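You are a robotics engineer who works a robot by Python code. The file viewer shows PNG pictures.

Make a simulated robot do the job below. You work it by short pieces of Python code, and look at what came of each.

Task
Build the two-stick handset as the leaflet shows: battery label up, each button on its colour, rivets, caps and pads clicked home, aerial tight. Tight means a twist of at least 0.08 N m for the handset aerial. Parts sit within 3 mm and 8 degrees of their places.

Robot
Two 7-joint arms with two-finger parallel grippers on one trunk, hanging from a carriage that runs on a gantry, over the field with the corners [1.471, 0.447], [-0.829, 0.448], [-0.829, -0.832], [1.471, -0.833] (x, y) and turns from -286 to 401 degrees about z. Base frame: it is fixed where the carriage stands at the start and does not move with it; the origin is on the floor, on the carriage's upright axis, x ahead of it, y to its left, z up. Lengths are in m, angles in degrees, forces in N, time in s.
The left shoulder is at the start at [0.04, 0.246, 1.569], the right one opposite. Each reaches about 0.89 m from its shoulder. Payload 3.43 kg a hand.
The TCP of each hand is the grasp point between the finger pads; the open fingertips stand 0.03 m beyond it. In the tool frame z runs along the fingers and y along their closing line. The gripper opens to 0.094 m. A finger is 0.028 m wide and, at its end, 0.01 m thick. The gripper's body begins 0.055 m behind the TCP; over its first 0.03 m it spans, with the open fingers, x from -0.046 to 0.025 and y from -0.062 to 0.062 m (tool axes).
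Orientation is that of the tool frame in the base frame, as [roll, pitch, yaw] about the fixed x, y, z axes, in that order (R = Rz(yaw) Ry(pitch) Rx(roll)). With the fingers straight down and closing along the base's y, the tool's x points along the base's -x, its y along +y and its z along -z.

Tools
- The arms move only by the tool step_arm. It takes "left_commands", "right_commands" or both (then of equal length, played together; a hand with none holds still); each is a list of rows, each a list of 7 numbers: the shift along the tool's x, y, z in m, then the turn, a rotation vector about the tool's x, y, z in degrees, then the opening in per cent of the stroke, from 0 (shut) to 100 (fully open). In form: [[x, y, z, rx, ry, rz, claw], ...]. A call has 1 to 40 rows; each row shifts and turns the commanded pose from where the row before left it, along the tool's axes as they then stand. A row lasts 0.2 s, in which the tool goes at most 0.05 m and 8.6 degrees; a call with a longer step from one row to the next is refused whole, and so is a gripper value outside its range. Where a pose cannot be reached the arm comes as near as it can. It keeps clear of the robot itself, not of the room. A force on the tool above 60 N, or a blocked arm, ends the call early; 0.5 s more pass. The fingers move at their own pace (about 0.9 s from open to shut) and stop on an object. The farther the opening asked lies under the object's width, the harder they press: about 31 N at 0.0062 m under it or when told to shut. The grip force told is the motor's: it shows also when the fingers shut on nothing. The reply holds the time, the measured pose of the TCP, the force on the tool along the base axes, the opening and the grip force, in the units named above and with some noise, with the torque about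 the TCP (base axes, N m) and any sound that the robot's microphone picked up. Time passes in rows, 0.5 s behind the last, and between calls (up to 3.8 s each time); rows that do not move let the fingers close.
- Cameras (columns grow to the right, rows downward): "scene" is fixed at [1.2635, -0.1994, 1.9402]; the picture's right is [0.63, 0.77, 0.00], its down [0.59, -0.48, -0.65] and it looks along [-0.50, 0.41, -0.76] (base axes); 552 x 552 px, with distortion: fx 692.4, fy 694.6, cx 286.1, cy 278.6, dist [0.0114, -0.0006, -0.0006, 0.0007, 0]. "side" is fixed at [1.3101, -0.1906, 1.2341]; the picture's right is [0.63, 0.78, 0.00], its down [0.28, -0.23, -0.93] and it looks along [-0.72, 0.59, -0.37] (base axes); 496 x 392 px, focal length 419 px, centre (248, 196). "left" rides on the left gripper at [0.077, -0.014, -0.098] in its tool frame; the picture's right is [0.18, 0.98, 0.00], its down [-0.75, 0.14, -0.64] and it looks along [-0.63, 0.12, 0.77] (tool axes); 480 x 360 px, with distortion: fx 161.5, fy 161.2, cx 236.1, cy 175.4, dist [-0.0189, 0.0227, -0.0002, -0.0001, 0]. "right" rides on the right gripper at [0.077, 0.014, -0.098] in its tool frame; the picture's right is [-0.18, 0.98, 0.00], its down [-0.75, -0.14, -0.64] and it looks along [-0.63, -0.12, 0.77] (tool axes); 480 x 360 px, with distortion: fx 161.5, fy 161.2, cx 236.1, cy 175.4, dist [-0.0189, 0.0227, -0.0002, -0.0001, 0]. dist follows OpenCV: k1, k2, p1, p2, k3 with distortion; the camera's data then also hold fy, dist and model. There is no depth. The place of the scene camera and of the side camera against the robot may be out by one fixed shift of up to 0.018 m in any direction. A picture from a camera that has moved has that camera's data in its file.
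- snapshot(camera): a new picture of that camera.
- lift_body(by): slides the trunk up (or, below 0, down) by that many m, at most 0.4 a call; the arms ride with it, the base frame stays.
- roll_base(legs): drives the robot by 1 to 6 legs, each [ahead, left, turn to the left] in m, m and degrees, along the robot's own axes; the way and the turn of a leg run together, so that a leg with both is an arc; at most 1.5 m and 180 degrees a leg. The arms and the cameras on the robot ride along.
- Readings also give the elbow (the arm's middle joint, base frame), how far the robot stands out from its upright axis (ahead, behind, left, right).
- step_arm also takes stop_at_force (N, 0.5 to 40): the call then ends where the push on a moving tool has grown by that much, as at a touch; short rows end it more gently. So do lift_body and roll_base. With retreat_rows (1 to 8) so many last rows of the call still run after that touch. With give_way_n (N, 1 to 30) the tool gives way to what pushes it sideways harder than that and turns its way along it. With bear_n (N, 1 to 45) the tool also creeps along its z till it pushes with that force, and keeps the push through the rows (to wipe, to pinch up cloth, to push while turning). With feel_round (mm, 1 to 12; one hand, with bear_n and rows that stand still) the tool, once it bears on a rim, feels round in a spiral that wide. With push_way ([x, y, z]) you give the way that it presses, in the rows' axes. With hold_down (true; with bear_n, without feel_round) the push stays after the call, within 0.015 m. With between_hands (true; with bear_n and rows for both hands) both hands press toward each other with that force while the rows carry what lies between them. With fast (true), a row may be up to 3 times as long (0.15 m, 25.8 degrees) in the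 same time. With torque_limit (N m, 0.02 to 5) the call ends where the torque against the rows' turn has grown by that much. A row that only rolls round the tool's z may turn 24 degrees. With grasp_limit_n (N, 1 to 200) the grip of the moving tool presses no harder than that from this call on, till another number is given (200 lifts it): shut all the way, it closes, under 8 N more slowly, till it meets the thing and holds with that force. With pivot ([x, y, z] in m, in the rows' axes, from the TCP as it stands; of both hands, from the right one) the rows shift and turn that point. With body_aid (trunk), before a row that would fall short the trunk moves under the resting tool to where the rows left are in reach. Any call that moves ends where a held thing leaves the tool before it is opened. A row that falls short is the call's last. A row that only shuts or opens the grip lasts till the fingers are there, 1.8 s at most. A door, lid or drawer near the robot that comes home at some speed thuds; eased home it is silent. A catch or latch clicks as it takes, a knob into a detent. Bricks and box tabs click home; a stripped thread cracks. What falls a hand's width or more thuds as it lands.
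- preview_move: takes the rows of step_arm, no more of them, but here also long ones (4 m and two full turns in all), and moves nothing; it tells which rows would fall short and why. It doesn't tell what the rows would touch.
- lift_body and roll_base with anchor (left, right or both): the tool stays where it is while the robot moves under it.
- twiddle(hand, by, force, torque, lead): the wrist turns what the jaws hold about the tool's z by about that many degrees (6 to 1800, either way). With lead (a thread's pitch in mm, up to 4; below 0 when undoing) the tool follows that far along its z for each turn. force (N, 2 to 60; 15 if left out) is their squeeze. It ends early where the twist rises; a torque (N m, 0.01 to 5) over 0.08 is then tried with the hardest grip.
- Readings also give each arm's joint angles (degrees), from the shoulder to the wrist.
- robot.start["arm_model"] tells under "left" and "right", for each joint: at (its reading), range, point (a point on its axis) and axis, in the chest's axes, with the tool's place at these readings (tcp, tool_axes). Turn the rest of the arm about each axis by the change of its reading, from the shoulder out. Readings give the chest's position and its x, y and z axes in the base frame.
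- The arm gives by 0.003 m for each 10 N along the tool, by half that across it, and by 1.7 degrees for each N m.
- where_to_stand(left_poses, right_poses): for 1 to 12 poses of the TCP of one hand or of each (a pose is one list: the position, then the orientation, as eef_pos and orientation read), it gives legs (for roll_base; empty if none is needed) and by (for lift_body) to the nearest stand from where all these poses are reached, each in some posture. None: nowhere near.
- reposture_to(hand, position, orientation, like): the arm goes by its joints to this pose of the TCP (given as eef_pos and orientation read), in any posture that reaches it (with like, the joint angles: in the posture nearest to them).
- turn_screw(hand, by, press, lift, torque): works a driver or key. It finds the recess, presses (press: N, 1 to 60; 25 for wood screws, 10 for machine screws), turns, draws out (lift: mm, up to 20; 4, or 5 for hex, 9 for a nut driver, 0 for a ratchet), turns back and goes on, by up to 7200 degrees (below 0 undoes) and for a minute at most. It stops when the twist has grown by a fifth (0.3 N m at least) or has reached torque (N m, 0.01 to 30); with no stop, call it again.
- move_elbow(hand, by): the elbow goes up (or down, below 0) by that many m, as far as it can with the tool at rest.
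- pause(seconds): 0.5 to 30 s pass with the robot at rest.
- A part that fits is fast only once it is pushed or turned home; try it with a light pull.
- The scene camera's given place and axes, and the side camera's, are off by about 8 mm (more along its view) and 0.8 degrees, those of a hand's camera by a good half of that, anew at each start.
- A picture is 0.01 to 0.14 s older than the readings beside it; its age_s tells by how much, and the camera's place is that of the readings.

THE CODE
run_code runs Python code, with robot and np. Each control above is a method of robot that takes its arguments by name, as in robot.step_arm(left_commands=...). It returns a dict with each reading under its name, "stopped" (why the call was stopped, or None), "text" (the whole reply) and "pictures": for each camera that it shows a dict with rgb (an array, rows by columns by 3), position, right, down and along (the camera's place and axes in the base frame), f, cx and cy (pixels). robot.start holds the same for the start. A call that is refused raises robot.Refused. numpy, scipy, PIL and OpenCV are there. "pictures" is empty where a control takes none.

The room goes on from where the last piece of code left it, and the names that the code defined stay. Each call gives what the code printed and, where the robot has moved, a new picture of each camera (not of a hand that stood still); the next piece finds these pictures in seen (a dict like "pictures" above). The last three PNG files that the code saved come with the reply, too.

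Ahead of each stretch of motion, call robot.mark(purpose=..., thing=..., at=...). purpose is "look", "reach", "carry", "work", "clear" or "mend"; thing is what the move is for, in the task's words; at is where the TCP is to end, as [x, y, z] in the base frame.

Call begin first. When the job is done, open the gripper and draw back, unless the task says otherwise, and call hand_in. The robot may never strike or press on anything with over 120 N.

Request:
begin()

```text
The code runs in /workdir/runs/start0.
t: 0.0
left_eef_pos: [0.3405, 0.3718, 1.0745]
left_orientation: [179.9, 0.0, -180.0]
left_contact_force: [-0.1, -0.4, 0.4]
left_moment: [0.0, 0.02, -0.03]
left_opening: 0.0941
left_gripper_force: 0.0
left_joint angles: [-10.3, -4.5, 22.5, 111.7, -0.6, -100.5, -22.3]
left_elbow: [0.0095, 0.2322, 1.2295]
right_eef_pos: [0.3896, 0.0322, 1.135]
right_orientation: [179.9, 0.0, 179.9]
right_contact_force: [0.0, 0.6, -0.2]
right_moment: [0.02, 0.0, 0.01]
right_opening: 0.0939
right_gripper_force: 0.0
right_joint angles: [8.7, -6.6, -38.2, 97.3, 0.8, -108.2, 38.0]
right_elbow: [0.1164, -0.1871, 1.2444]
trunk travel left (down, up): [-0.722, 0.059]
robot x, y, heading: [0.0004, 0.0011, 0.0]
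stands out: [0.445, 0.094, 0.434, 0.31]
chest position: [-0.0002, -0.0006, 1.5688]
chest axes: [[1.0, 0.0, 0.0], [0.0, 1.0, 0.0], [0.0, 0.0, 1.0]]
at 0 s; pictures: scene, right, left, side
```

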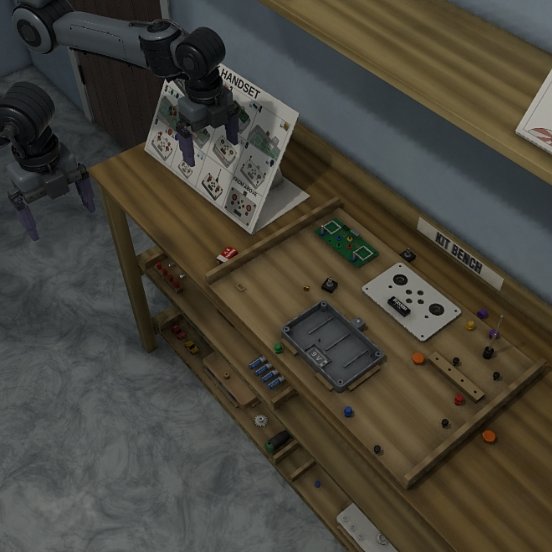

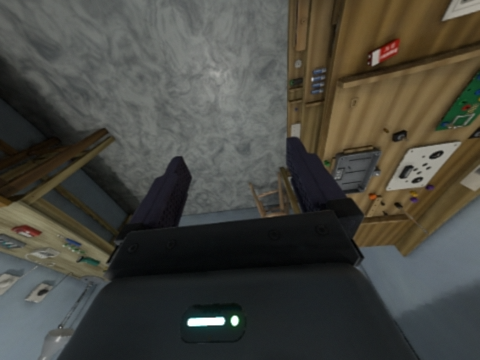

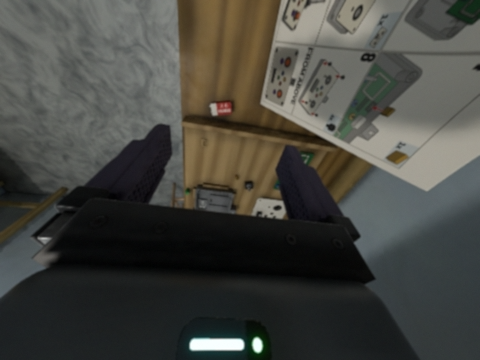

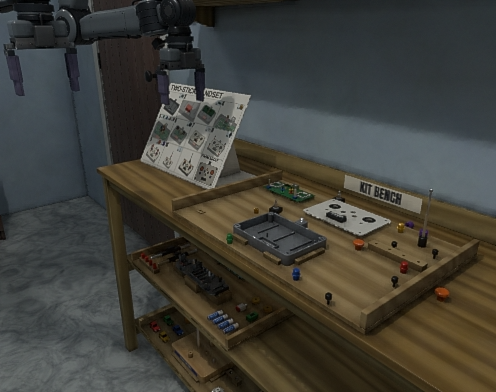

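```python
import numpy as np, cv2
from PIL import Image
print(robot.start.keys())
P=robot.start['pictures']
for k,v in P.items():
    print(k,{a:(b if a!='rgb' else b.shape) for a,b in v.items()})
def up(img,box,s,name):
    x0,y0,x1,y1=box
    im=Image.fromarray(img[y0:y1,x0:x1]).resize(((x1-x0)*s,(y1-y0)*s),Image.BICUBIC)
    im.save(name)
up(P['scene']['rgb'],(130,50,320,240),6,'a.png')
up(P['scene']['rgb'],(260,190,552,480),4,'b.png')
up(P['side']['rgb'],(130,70,270,200),8,'c.png')
print(robot.start['arm_model'])
```

```text
dict_keys(['stopped', 'text', 't', 'left_eef_pos', 'left_orientation', 'left_contact_force', 'left_moment', 'left_opening', 'left_gripper_force', 'left_joint angles', 'left_elbow', 'right_eef_pos', 'right_orientation', 'right_contact_force', 'right_moment', 'right_opening', 'right_gripper_force', 'right_joint angles', 'right_elbow', 'trunk travel left (down, up)', 'robot x, y, heading', 'stands out', 'chest position', 'chest axes', 'pictures', 'arm_model'])
scene {'position': array([ 1.2635, -0.1994,  1.9402]), 'right': array([0.6348, 0.7726, 0.    ]), 'down': array([ 0.5871, -0.4824, -0.6501]), 'along': array([-0.5023,  0.4127, -0.7598]), 'f': 692.4, 'cx': 286.1, 'cy': 278.6, 'fy': 694.6, 'dist': array([ 0.0114, -0.0006, -0.0006,  0.0007,  0.    ]), 'model': 'radial', 'age_s': 0.092, 'rgb': (552, 552, 3)}
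right {'position': array([0.3137, 0.0464, 1.2359]), 'right': array([ 1.834e-01,  9.831e-01, -9.000e-04]), 'down': array([ 0.7531, -0.1399,  0.6429]), 'along': array([ 0.6318, -0.1185, -0.766 ]), 'f': 161.5, 'cx': 236.1, 'cy': 175.4, 'fy': 161.2, 'dist': array([-0.0189,  0.0227, -0.0002, -0.0001,  0.    ]), 'model': 'radial', 'age_s': 0.041, 'rgb': (360, 480, 3)}
left {'position': array([0.2639, 0.358 , 1.1754]), 'right': array([-1.835e-01,  9.830e-01, -8.000e-04]), 'down': array([0.7541, 0.1413, 0.6414]), 'along': array([ 0.6306,  0.1171, -0.7672]), 'f': 161.5, 'cx': 236.1, 'cy': 175.4, 'fy': 161.2, 'dist': array([-0.0189,  0.0227, -0.0002, -0.0001,  0.    ]), 'model': 'radial', 'age_s': 0.036, 'rgb': (360, 480, 3)}
side {'position': array([ 1.3101, -0.1906,  1.2341]), 'right': array([0.6305, 0.7762, 0.    ]), 'down': array([ 0.2837, -0.2304, -0.9308]), 'along': array([-0.7225,  0.5869, -0.3654]), 'f': 419.3, 'cx': 248.0, 'cy': 196.0, 'age_s': 0.087, 'rgb': (392, 496, 3)}
{'left': {'at': [-10.35, -4.46, 22.51, 111.73, -0.6, -100.47, -22.34], 'range': [[-66.0, 170.0], [-23.0, 147.0], [-147.0, 147.0], [2.0, 144.0], [-84.0, 84.0], [-115.0, 115.0], [-172.0, 172.0]], 'point': [[0.04, 0.1732, 0.0], [0.04, 0.2462, 0.0], [0.0218, 0.2383, -0.0997], [0.0076, 0.2318, -0.3384], [0.2691, 0.3424, -0.3177], [0.3402, 0.3717, -0.3035], [0.3402, 0.3717, -0.3585]], 'axis': [[0.0, -1.0, 0.0], [0.9837, 0.0, -0.1796], [0.1791, 0.0778, 0.9808], [0.3896, -0.921, 0.0019], [-0.1681, -0.0691, 0.9833], [0.3801, -0.9249, 0.0], [0.0, 0.0, 1.0]], 'slides': [False, False, False, False, False, False, False], 'tcp': [0.3402, 0.3717, -0.4935], 'tool_axes': [[-1.0, 0.0, 0.0], [0.0, 1.0, 0.0], [0.0, 0.0, -1.0]]}, 'right': {'at': [8.7, -6.62, -38.22, 97.29, 0.76, -108.21, 37.99], 'range': [[-66.0, 170.0], [-23.0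, 147.0], [-147.0, 147.0], [2.0, 144.0], [-84.0, 84.0], [-115.0, 115.0], [-172.0, 172.0]], 'point': [[0.04, -0.1732, 0.0], [0.04, -0.2462, 0.0], [0.0553, -0.2345, -0.0998], [0.1149, -0.1879, -0.3267], [0.3322, -0.0135, -0.268], [0.3907, 0.0322, -0.2436], [0.3907, 0.0322, -0.2986]], 'axis': [[0.0, -1.0, 0.0], [-0.9885, 0.0, -0.1513], [0.1503, 0.1153, -0.9819], [0.6252, -0.7804, 0.004], [0.2462, 0.1924, -0.9499], [0.6154, -0.7882, -0.0001], [-0.0001, 0.0001, -1.0]], 'slides': [False, False, False, False, False, False, False], 'tcp': [0.3907, 0.0322, -0.4336], 'tool_axes': [[-1.0, 0.0001, 0.0001], [0.0001, 1.0, 0.0001], [-0.0001, 0.0001, -1.0]]}}
at 0 s; pictures: a.png, b.png, c.png
```

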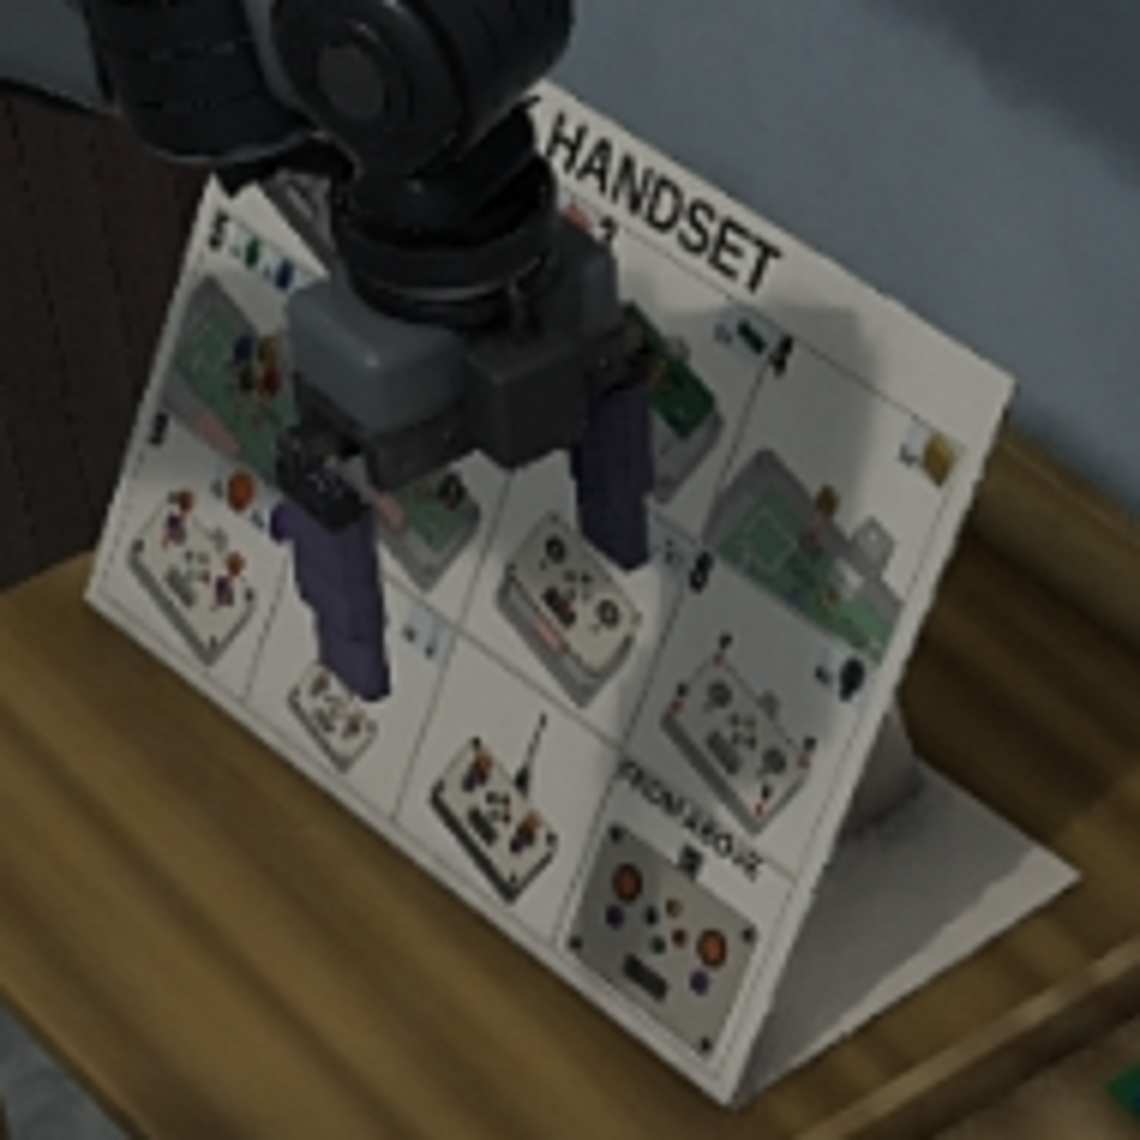

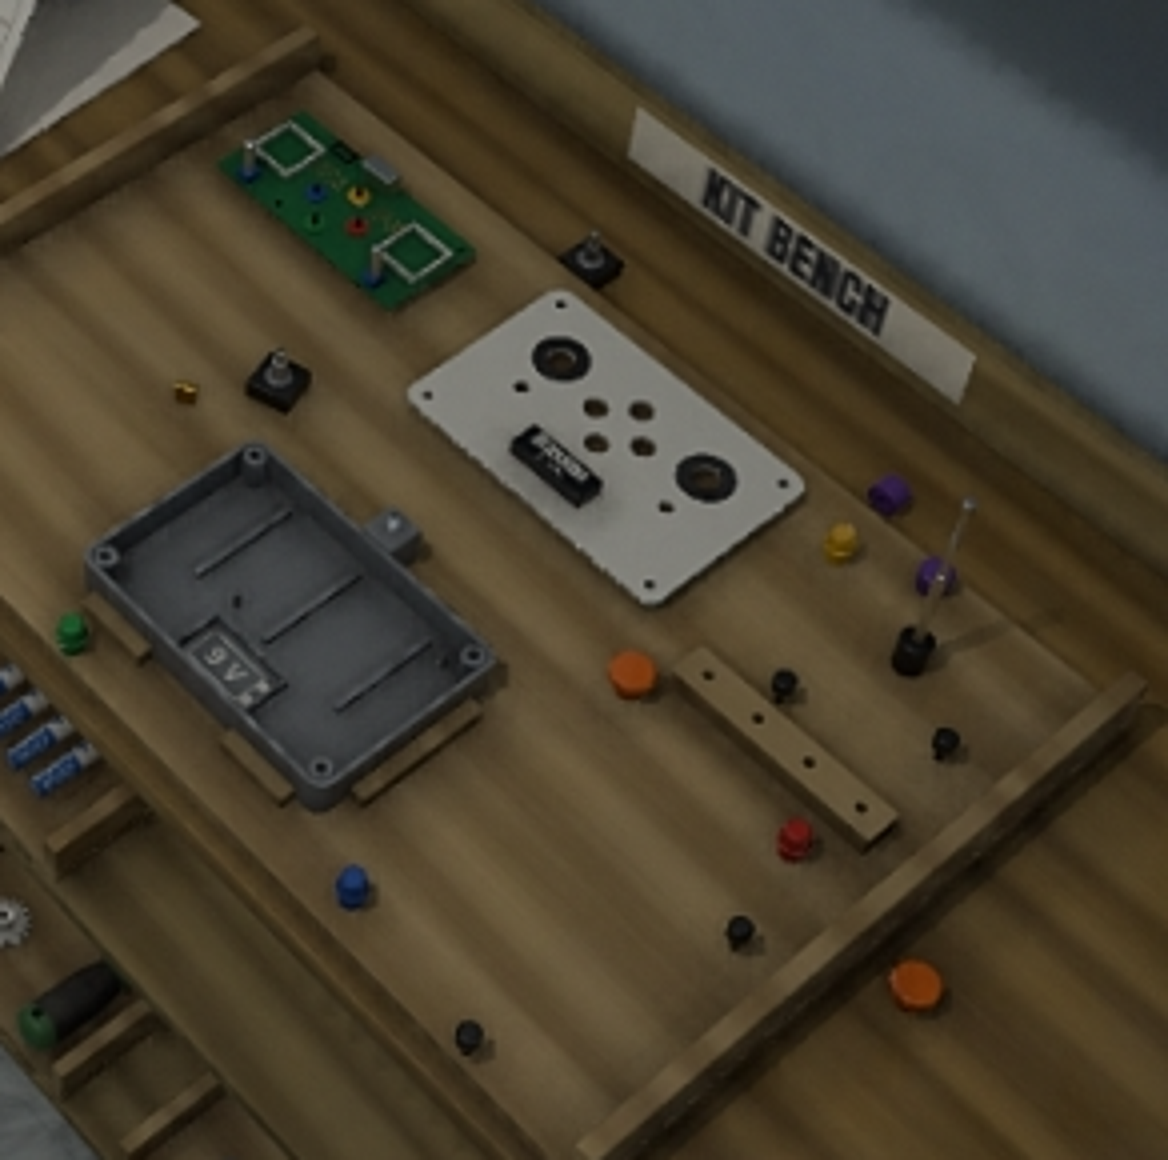

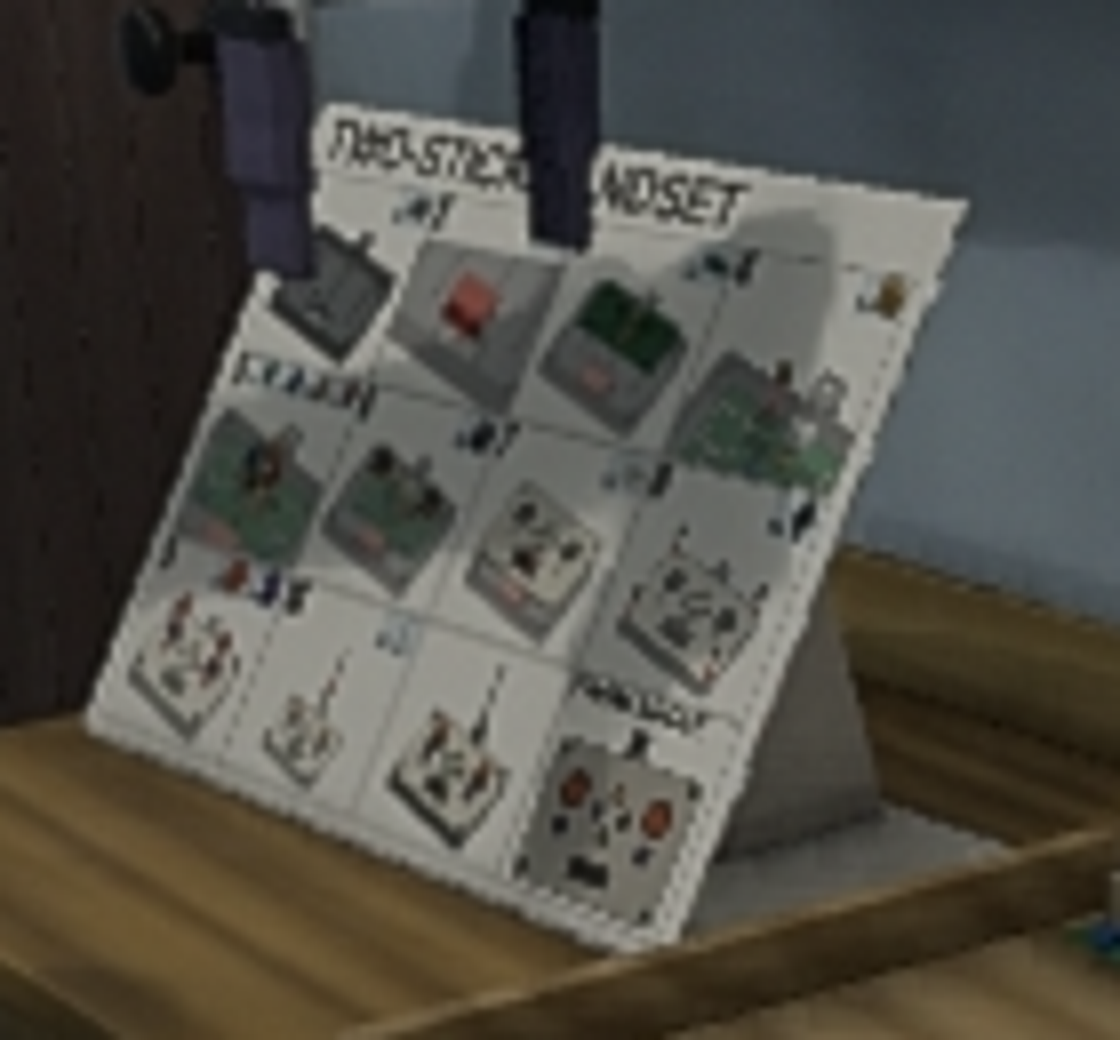

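```python
from scipy.spatial.transform import Rotation as Rot
from scipy.optimize import least_squares
def avg(cam,n=8):
    acc=None
    for i in range(n):
        r=robot.snapshot(camera=cam)
        p=r['pictures'][cam]
        acc=p['rgb'].astype(float) if acc is None else acc+p['rgb']
    p=dict(p); p['rgb']=acc/n
    return p
def gam(img,g=0.7,gain=1.0):
    return (np.clip(img/255.*gain,0,1)**g*255).astype(np.uint8)
def up(img,box,s,name,g=0.75,gain=1.15,grid=0):
    x0,y0,x1,y1=box
    a=cv2.resize(np.asarray(img,np.float32)[y0:y1,x0:x1],None,fx=s,fy=s,interpolation=cv2.INTER_CUBIC)
    a=np.ascontiguousarray(gam(a,g,gain))
    if grid:
        for x in range((x0//grid+1)*grid,x1,grid):
            X=int((x-x0+0.5)*s); cv2.line(a,(X,0),(X,8),(255,255,0),1); cv2.putText(a,str(x),(X+2,20),0,0.4,(255,255,0),1)
        for y in range((y0//grid+1)*grid,y1,grid):
            Y=int((y-y0+0.5)*s); cv2.line(a,(0,Y),(8,Y),(255,255,0),1); cv2.putText(a,str(y),(10,Y+4),0,0.4,(255,255,0),1)
    Image.fromarray(a).save(name)
def camR(c): return np.array([c['right'],c['down'],c['along']]).T
def Kmat(c): return np.array([[c['f'],0,c['cx']],[0,c.get('fy',c['f']),c['cy']],[0,0,1]])
def ray(c,uv):
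    d=np.asarray(c.get('dist',np.zeros(5)),float)
    n=cv2.undistortPointsIter(np.array([[uv]],float),Kmat(c),d,None,None,(cv2.TERM_CRITERIA_COUNT|cv2.TERM_CRITERIA_EPS,50,1e-9))[0,0]
    v=camR(c)@np.array([n[0],n[1],1]); return v/np.linalg.norm(v)
def proj(c,X):
    X=np.atleast_2d(np.asarray(X,float)); q=(X-c['position'])@camR(c)
    x=q[:,0]/q[:,2]; y=q[:,1]/q[:,2]; k=np.asarray(c.get('dist',np.zeros(5)),float)
    r2=x*x+y*y; rad=1+k[0]*r2+k[1]*r2**2+k[4]*r2**3
    xd=x*rad+2*k[2]*x*y+k[3]*(r2+2*x*x); yd=y*rad+k[2]*(r2+2*y*y)+2*k[3]*x*y
    return np.stack([c['f']*xd+c['cx'],c.get('fy',c['f'])*yd+c['cy']],1)
def onz(c,uv,z):
    v=ray(c,uv); return c['position']+v*(z-c['position'][2])/v[2]
def tri(obs):
    A=np.zeros((3,3)); b=np.zeros(3)
    for c,uv in obs:
        v=ray(c,uv); M=np.eye(3)-np.outer(v,v); A+=M; b+=M@c['position']
    X=np.linalg.solve(A,b)
    return X,[np.round(proj(c,X)[0]-uv,1) for c,uv in obs]
S0=avg('scene',16); D0=avg('side',16); L0=avg('left',12); R0=avg('right',12)
print(robot.snapshot(camera='side')['text'])
up(S0['rgb'],(200,190,400,400),6,'a.png',grid=10)
up(S0['rgb'],(350,240,552,470),5,'b.png',grid=10)
up(D0['rgb'],(170,160,490,340),4,'c.png',grid=10)
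```

```text
taken
at 0 s; pictures: a.png, b.png, c.png
```

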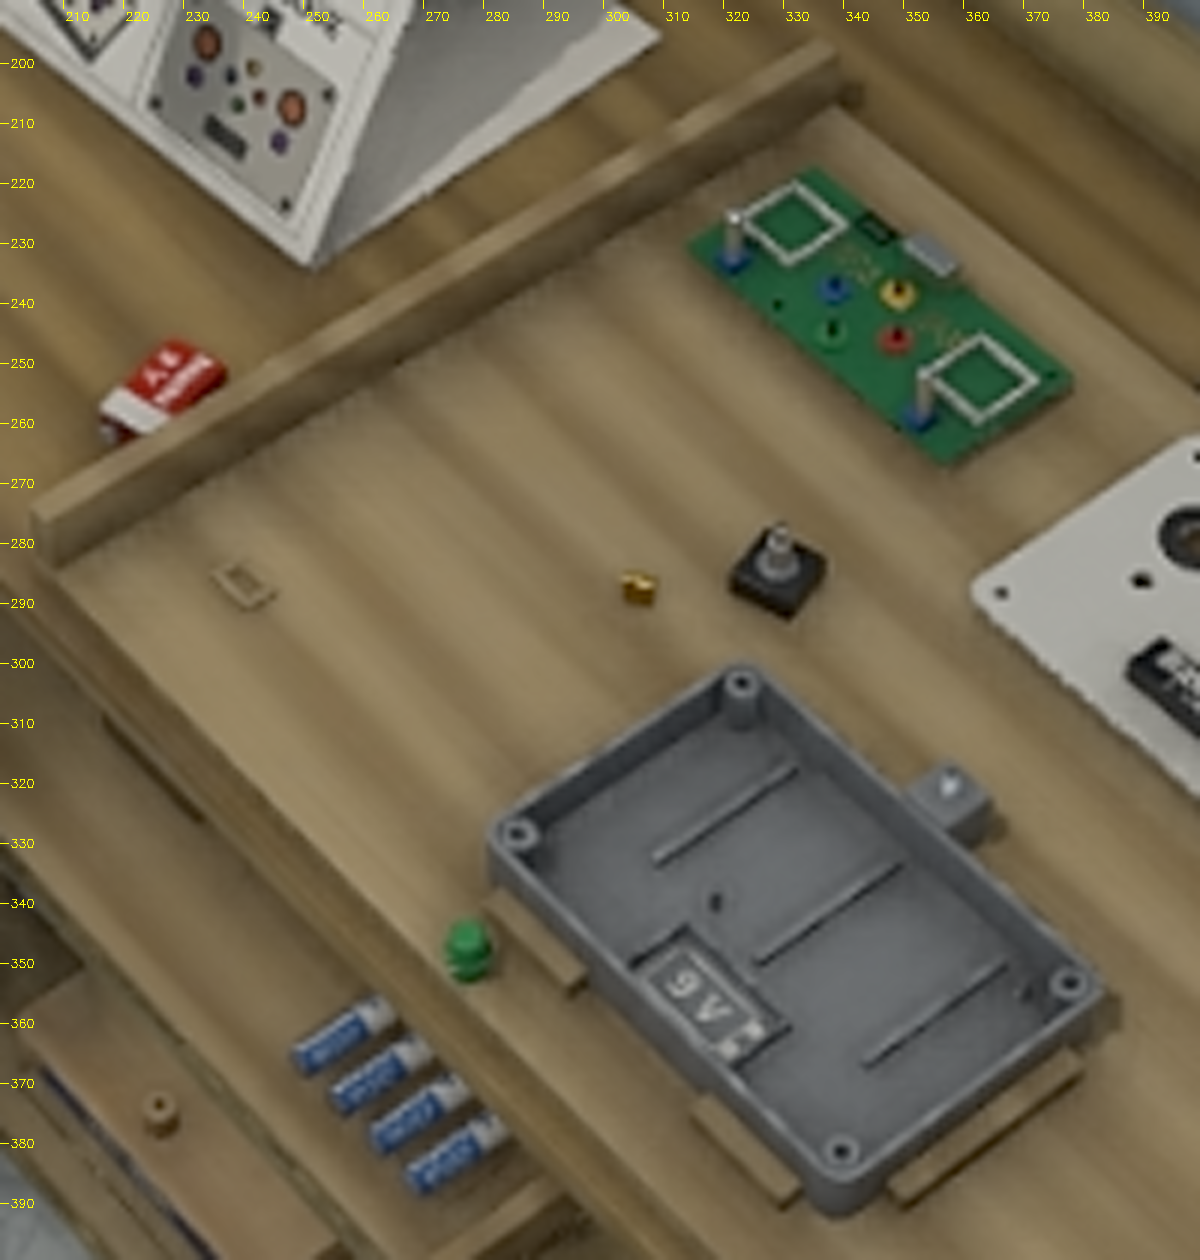

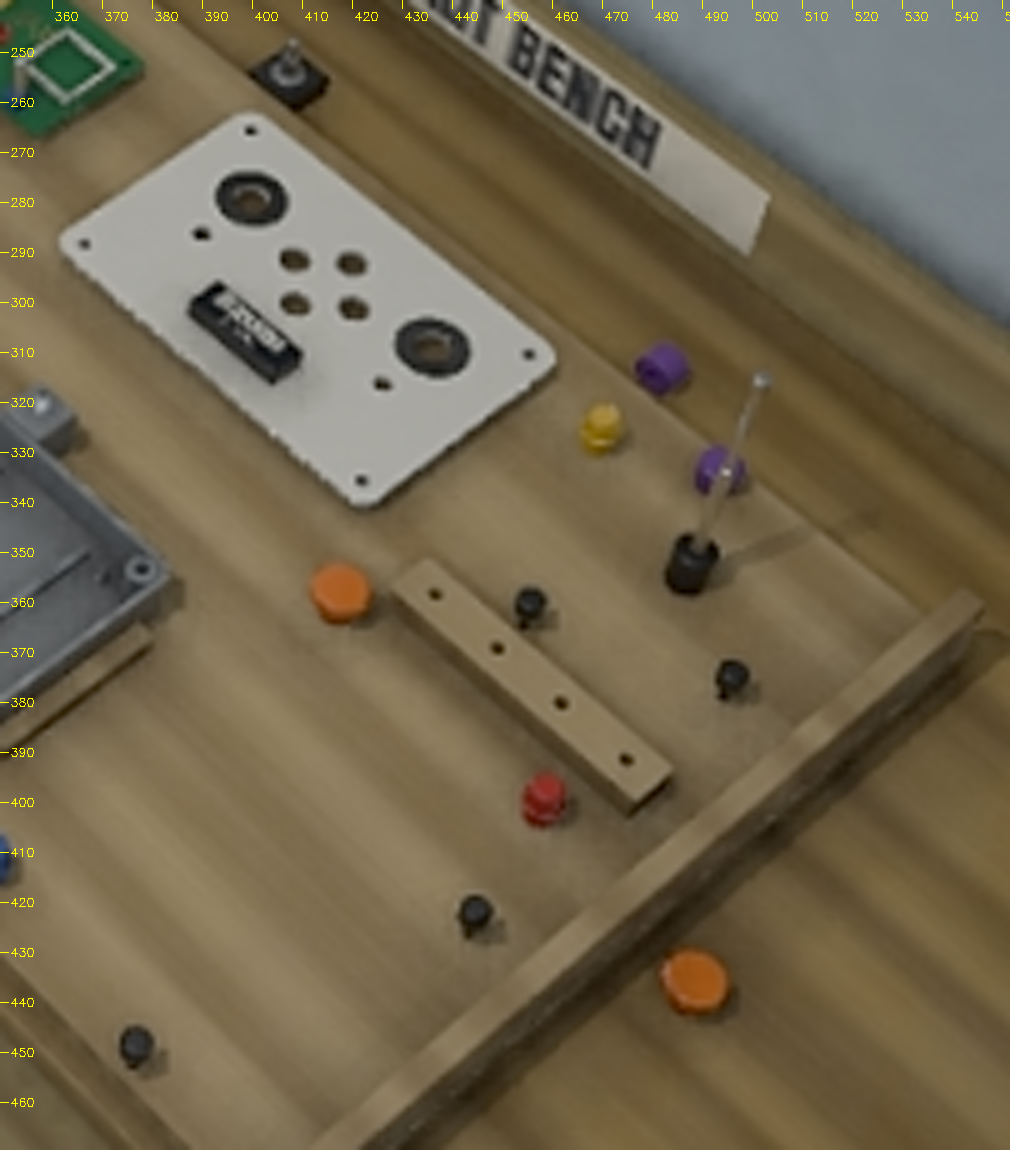

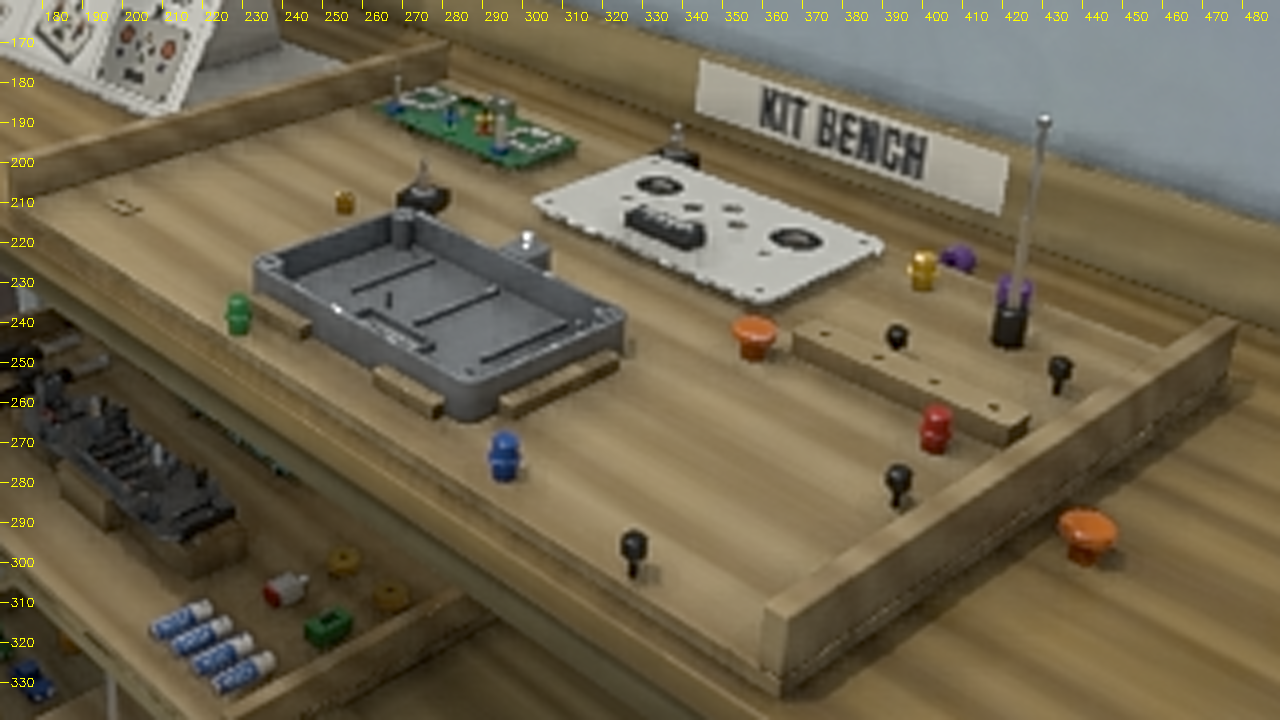

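```python
def sp(x,y,box,s): return np.array([box[0]+x/s-0.5,box[1]+y/s-0.5])
A=lambda x,y: sp(x,y,(200,190),6)
B=lambda x,y: sp(x,y,(350,240),5)
C=lambda x,y: sp(x,y,(170,160),4)
pts={'shell FL':(A(517,833),C(268,262)),'shell BL':(A(742,683),C(404,213)),'shell BR':(A(1070,984),C(607,313)),'shell FR':(A(841,1151),C(469,372)),
'stud':(A(950,785),C(527,237)),'crystal':(A(638,587),C(345,202)),'stick1 top':(A(780,530),C(423,165)),'stick2 top':(B(293,43),C(678,126)),
'green':(A(467,950),C(238,314)),'aerial top':(B(761,380),C(1045,121)),'lidFR':(B(361,481),C(759,290)),'lidBR':(B(529,354),C(864,242)),'lidFL':(B(84,244),C(548,202)),
'rack1':(B(435,594),C(825,334)),'rack4':(B(626,760),C(993,406)),'orange1':(B(341,590),C(754,328)),'orange2':(B(695,978),C(1088,523)),
'rivet a':(B(136,1043),C(634,543)),'rivet b':(B(475,911),C(899,475)),'rivet c':(B(732,676),C(1060,367)),'rivet d':(B(530,603),C(897,335)),
'red':(B(544,800),C(936,430)),'yellow':(B(602,428),C(923,271)),'purple1':(B(662,367),C(958,259)),'purple2':(B(719,470),C(1014,290)),'crystal holder':(A(242,585),C(125,206)),
'pcb shaftL':(A(735,218),C(398,78)),'pcb FR':(A(948,464),C(522,169)),'pcb BR':(A(1075,378),C(579,146))}
for k,(a,b) in pts.items():
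    X,e=tri([(S0,a),(D0,b)]); print(k,np.round(X,4),e)
up(L0['rgb'],(240,0,480,200),5,'a.png',grid=10)
up(S0['rgb'],(130,50,320,240),6,'b.png',grid=10)
up(D0['rgb'],(130,70,270,200),8,'c.png',grid=10)
```

```text
shell FL [0.6312 0.3234 0.83  ] [array([ 1.7, -0.1]), array([-1.5,  0.1])]
shell BL [0.6342 0.4213 0.834 ] [array([ 2.2, -0. ]), array([-1.9,  0. ])]
shell BR [0.792  0.4229 0.8302] [array([2.3, 0.2]), array([-2.1, -0.1])]
shell FR [0.7905 0.3245 0.8288] [array([2.2, 0.1]), array([-2.1, -0. ])]
stud [0.7145 0.4419 0.841 ] [array([2.3, 0.1]), array([-2. , -0.1])]
crystal [0.5682 0.4315 0.8161] [array([ 2.1, -0.1]), array([-1.7,  0. ])]
stick1 top [0.594  0.4737 0.8386] [array([ 2., -0.]), array([-1.7, -0. ])]
stick2 top [0.6359 0.6686 0.8308] [array([2.4, 0.3]), array([-2. , -0.1])]
green [0.6499 0.2874 0.8164] [array([ 2. , -0.2]), array([-1.8,  0.1])]
aerial top [0.9213 0.5969 0.9349] [array([2.7, 0.8]), array([-2.6, -0.3])]
lidFR [0.8127 0.5257 0.8197] [array([2.3, 0.4]), array([-2.1, -0.2])]
lidBR [0.8127 0.625  0.8203] [array([2.3, 0.5]), array([-2.1, -0.2])]
lidFL [0.6531 0.5259 0.8191] [array([2. , 0.1]), array([-1.7, -0. ])]
rack1 [0.8686 0.5072 0.8215] [array([2.3, 0.5]), array([-2.2, -0.2])]
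rack4 [0.9646 0.506  0.8224] [array([2.3, 0.7]), array([-2.4, -0.4])]
orange1 [0.8452 0.4783 0.8249] [array([2.1, 0.4]), array([-2. , -0.2])]
orange2 [1.0373 0.4608 0.8137] [array([2.3, 0.9]), array([-2.6, -0.5])]
rivet a [0.9303 0.2857 0.8216] [array([2.4, 0.3]), array([-2.5, -0.2])]
rivet b [0.9719 0.4149 0.8239] [array([2.5, 0.7]), array([-2.6, -0.4])]
rivet c [0.9666 0.564  0.8244] [array([2.4, 0.8]), array([-2.4, -0.4])]
rivet d [0.8958 0.5303 0.8244] [array([2.4, 0.6]), array([-2.3, -0.3])]
red [0.9553 0.4727 0.8174] [array([2.4, 0.7]), array([-2.5, -0.4])]
yellow [0.8558 0.6197 0.8191] [array([2.1, 0.5]), array([-2. , -0.2])]
purple1 [0.8475 0.6707 0.8085] [array([2.4, 0.6]), array([-2.2, -0.3])]
purple2 [0.8989 0.6412 0.8171] [array([2.3, 0.7]), array([-2.2, -0.3])]
crystal holder [0.4742 0.3278 0.8098] [array([ 2.2, -0.3]), array([-1.9,  0.1])]
pcb shaftL [0.4747 0.5583 0.8457] [array([ 2.2, -0. ]), array([-1.7,  0. ])]
pcb FR [0.597  0.5571 0.8155] [array([3. , 0.1]), array([-2.5, -0.1])]
pcb BR [0.5937 0.6201 0.8152] [array([1.6, 0.1]), array([-1.3, -0. ])]
at 0 s; pictures: a.png, b.png, c.png
```

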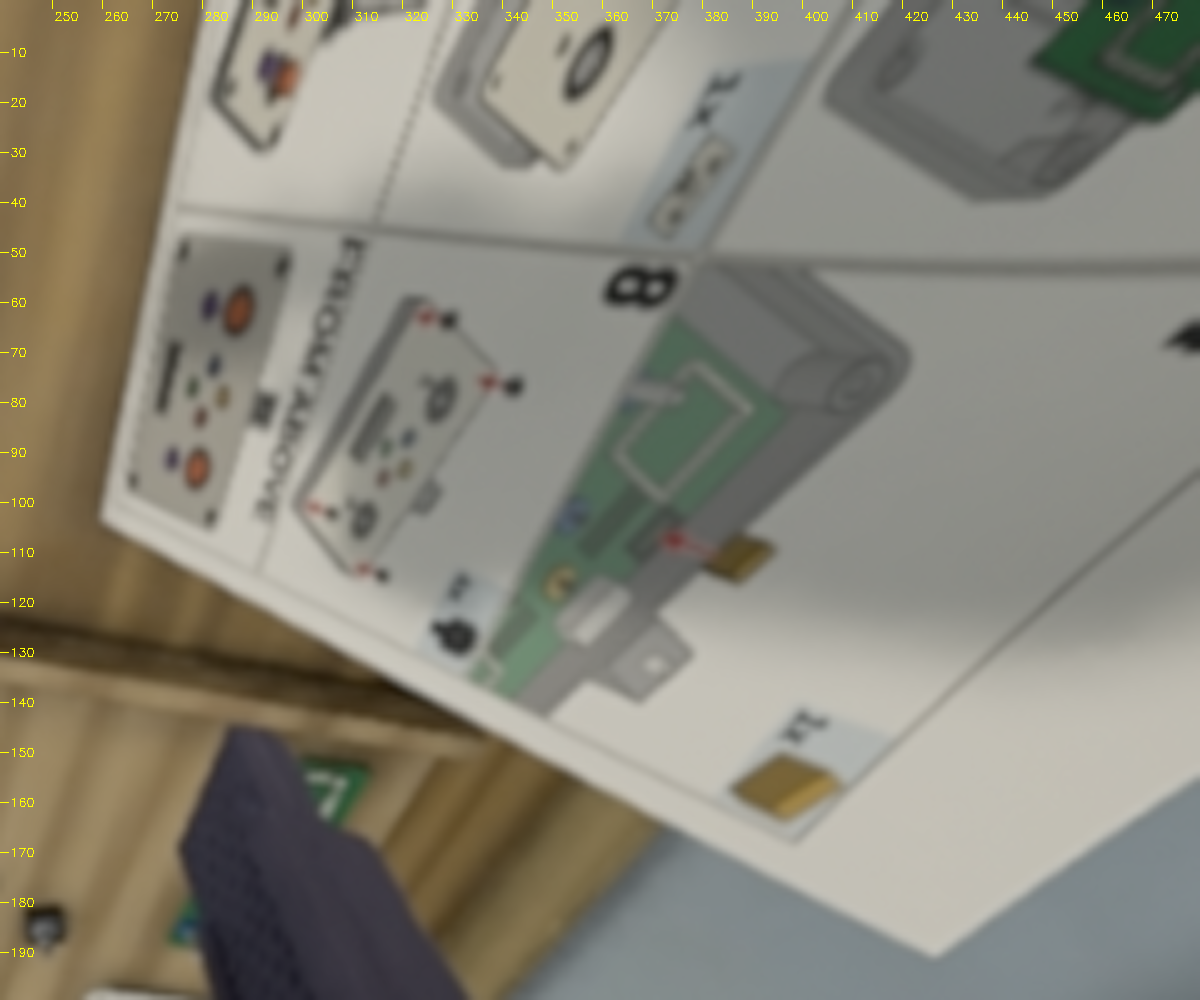

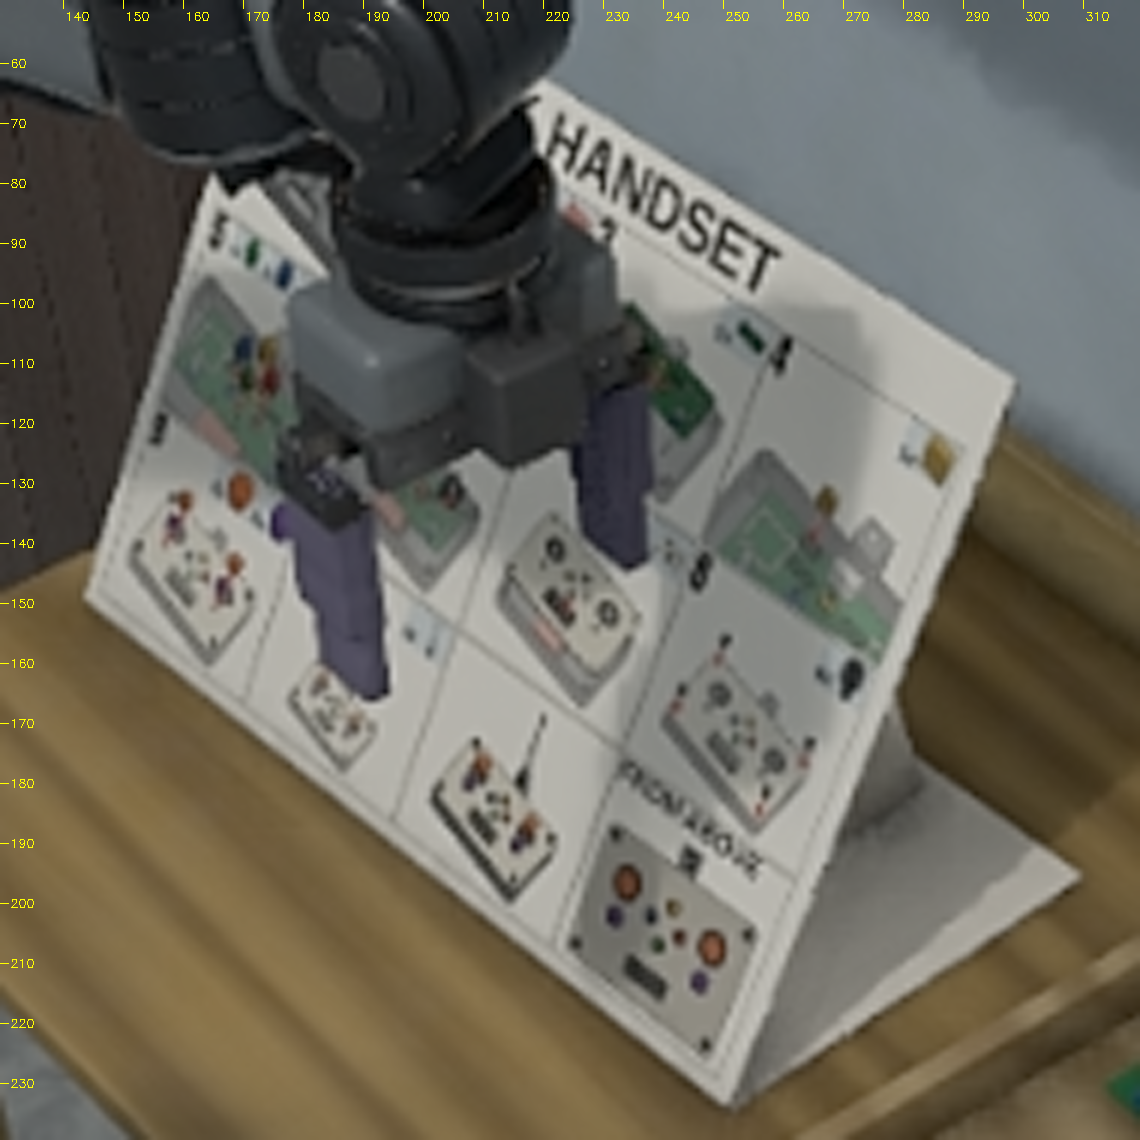

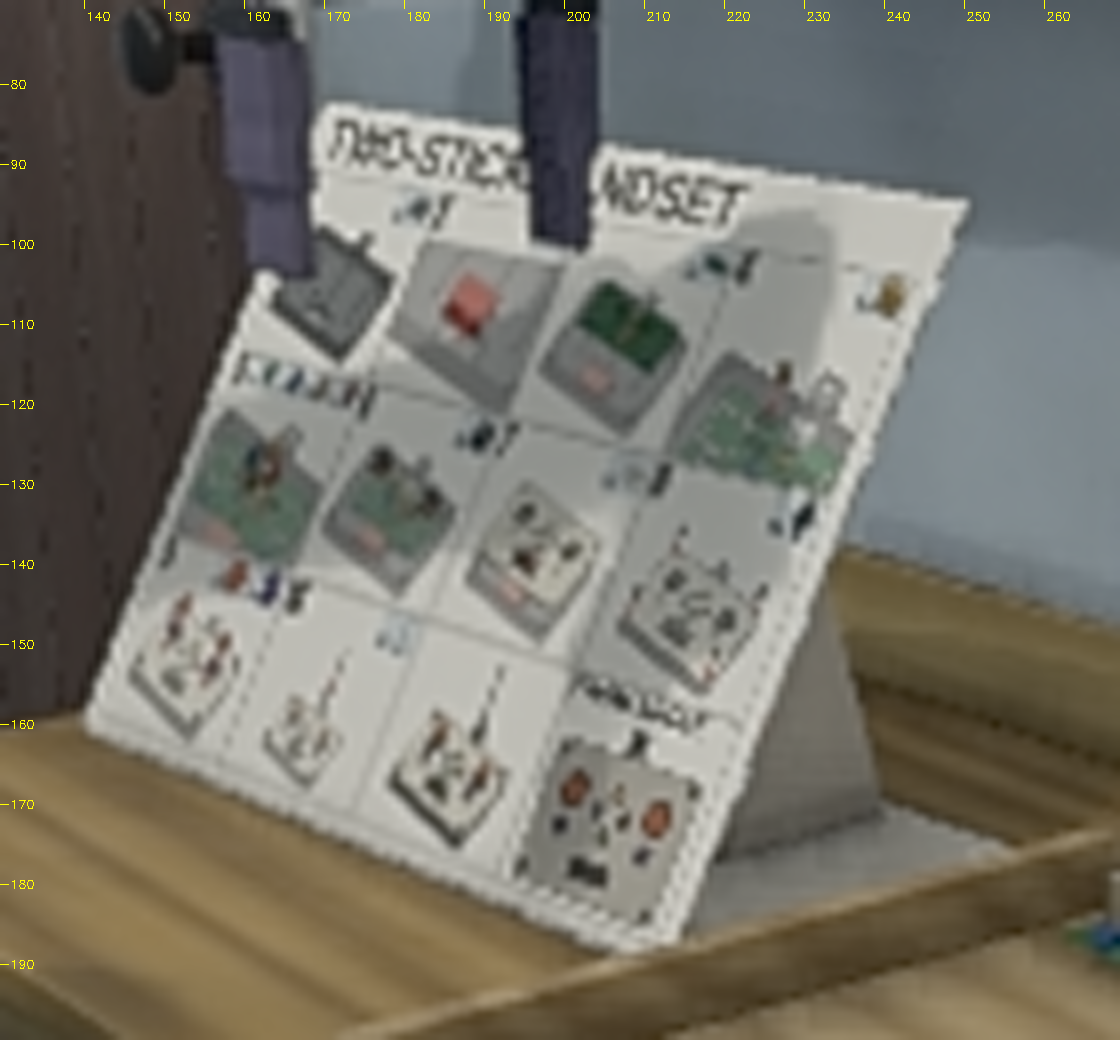

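```python
def ortho(c,xr,yr,z,res=0.0005,name=None,grid=0.02,g=0.75,gain=1.15,marks=None):
    xs=np.arange(xr[0],xr[1],res); ys=np.arange(yr[1],yr[0],-res)
    XX,YY=np.meshgrid(xs,ys); uv=proj(c,np.stack([XX.ravel(),YY.ravel(),np.full(XX.size,z)],1)).astype(np.float32)
    im=cv2.remap(np.asarray(c['rgb'],np.float32),uv[:,0].reshape(XX.shape),uv[:,1].reshape(XX.shape),cv2.INTER_CUBIC)
    if name:
        a=np.ascontiguousarray(gam(im,g,gain))
        for x in np.arange(np.ceil(xr[0]/grid)*grid,xr[1],grid):
            X=int(round((x-xr[0])/res)); cv2.line(a,(X,0),(X,8),(255,255,0),1); cv2.putText(a,'%d'%round(x*1000),(X-10,20),0,0.35,(255,255,0),1)
        for y in np.arange(np.ceil(yr[0]/grid)*grid,yr[1],grid):
            Y=int(round((yr[1]-y)/res)); cv2.line(a,(0,Y),(8,Y),(255,255,0),1); cv2.putText(a,'%d'%round(y*1000),(10,Y+4),0,0.35,(255,255,0),1)
        for m in (marks or []):
            cv2.drawMarker(a,(int(round((m[0]-xr[0])/res)),int(round((yr[1]-m[1])/res))),(255,0,255),cv2.MARKER_CROSS,12,1)
        Image.fromarray(a).save(name)
    return im
ortho(S0,(0.33,1.08),(0.24,0.76),0.812,0.0006,'a.png',0.04)
up(L0['rgb'],(170,80,290,220),8,'b.png',grid=10)
up(R0['rgb'],(320,20,480,230),6,'c.png',grid=10)
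for i in range(4):
    p=robot.snapshot(camera='left')['pictures']['left']; print(p['position'],p['along'])
print('leaflet', tri([(S0,sp(1015,380,(130,50),6)),(D0,sp(968,203,(130,70),8))]), tri([(S0,sp(731,1106,(130,50),6)),(D0,sp(670,960,(130,70),8))]),tri([(S0,sp(85,598,(130,50),6)),(D0,sp(85,725,(130,70),8))]))
print('sign',tri([(S0,B(770,197)),(D0,C(1008,157))]),tri([(S0,B(751,256)),(D0,C(1002,214))]))
print('rail',tri([(S0,B(975,592)),(D0,C(1222,316))]),tri([(S0,A(32,513)),(D0,C(5,172))]))
for z in (1.3,1.35,1.4,1.45): print(z,onz(S0,(262,0),z),onz(S0,(551,172),z))
```

```text
[0.2639 0.358  1.1754] [ 0.6306  0.1171 -0.7672]
[0.2639 0.358  1.1754] [ 0.6306  0.1171 -0.7672]
[0.2639 0.358  1.1754] [ 0.6306  0.1171 -0.7672]
[0.2639 0.358  1.1754] [ 0.6306  0.1171 -0.7672]
leaflet (array([0.35169529, 0.5905    , 1.06293131]), [array([ 2.5, -0.1]), array([-1.8,  0. ])]) (array([0.36465953, 0.44245504, 0.80917501]), [array([ 1.9, -0.2]), array([-1.5,  0.1])]) (array([-0.05228404,  0.41461373,  0.80622982]), [array([ 1.7, -0.4]), array([-1.2,  0.1])])
sign (array([0.83317408, 0.74034934, 0.85155578]), [array([2.1, 0.5]), array([-1.9, -0.2])]) (array([0.83431049, 0.74128853, 0.81356106]), [array([2.3, 0.6]), array([-2. , -0.2])])
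rail (array([1.00366596, 0.65470515, 0.83829331]), [array([1.8, 0.7]), array([-1.9, -0.3])]) (array([0.40943093, 0.28169345, 0.82450995]), [array([ 1.3, -0.3]), array([-1.1,  0.1])])
1.3 [0.29068808 0.54212805 1.3       ] [0.92422747 0.55796359 1.3       ]
1.35 [0.36666527 0.48421427 1.35      ] [0.95072485 0.49881305 1.35      ]
1.4 [0.44264246 0.42630049 1.4       ] [0.97722224 0.4396625  1.4       ]
1.45 [0.51861964 0.36838671 1.45      ] [1.00371963 0.38051195 1.45      ]
at 0 s; pictures: a.png, b.png, c.png
```

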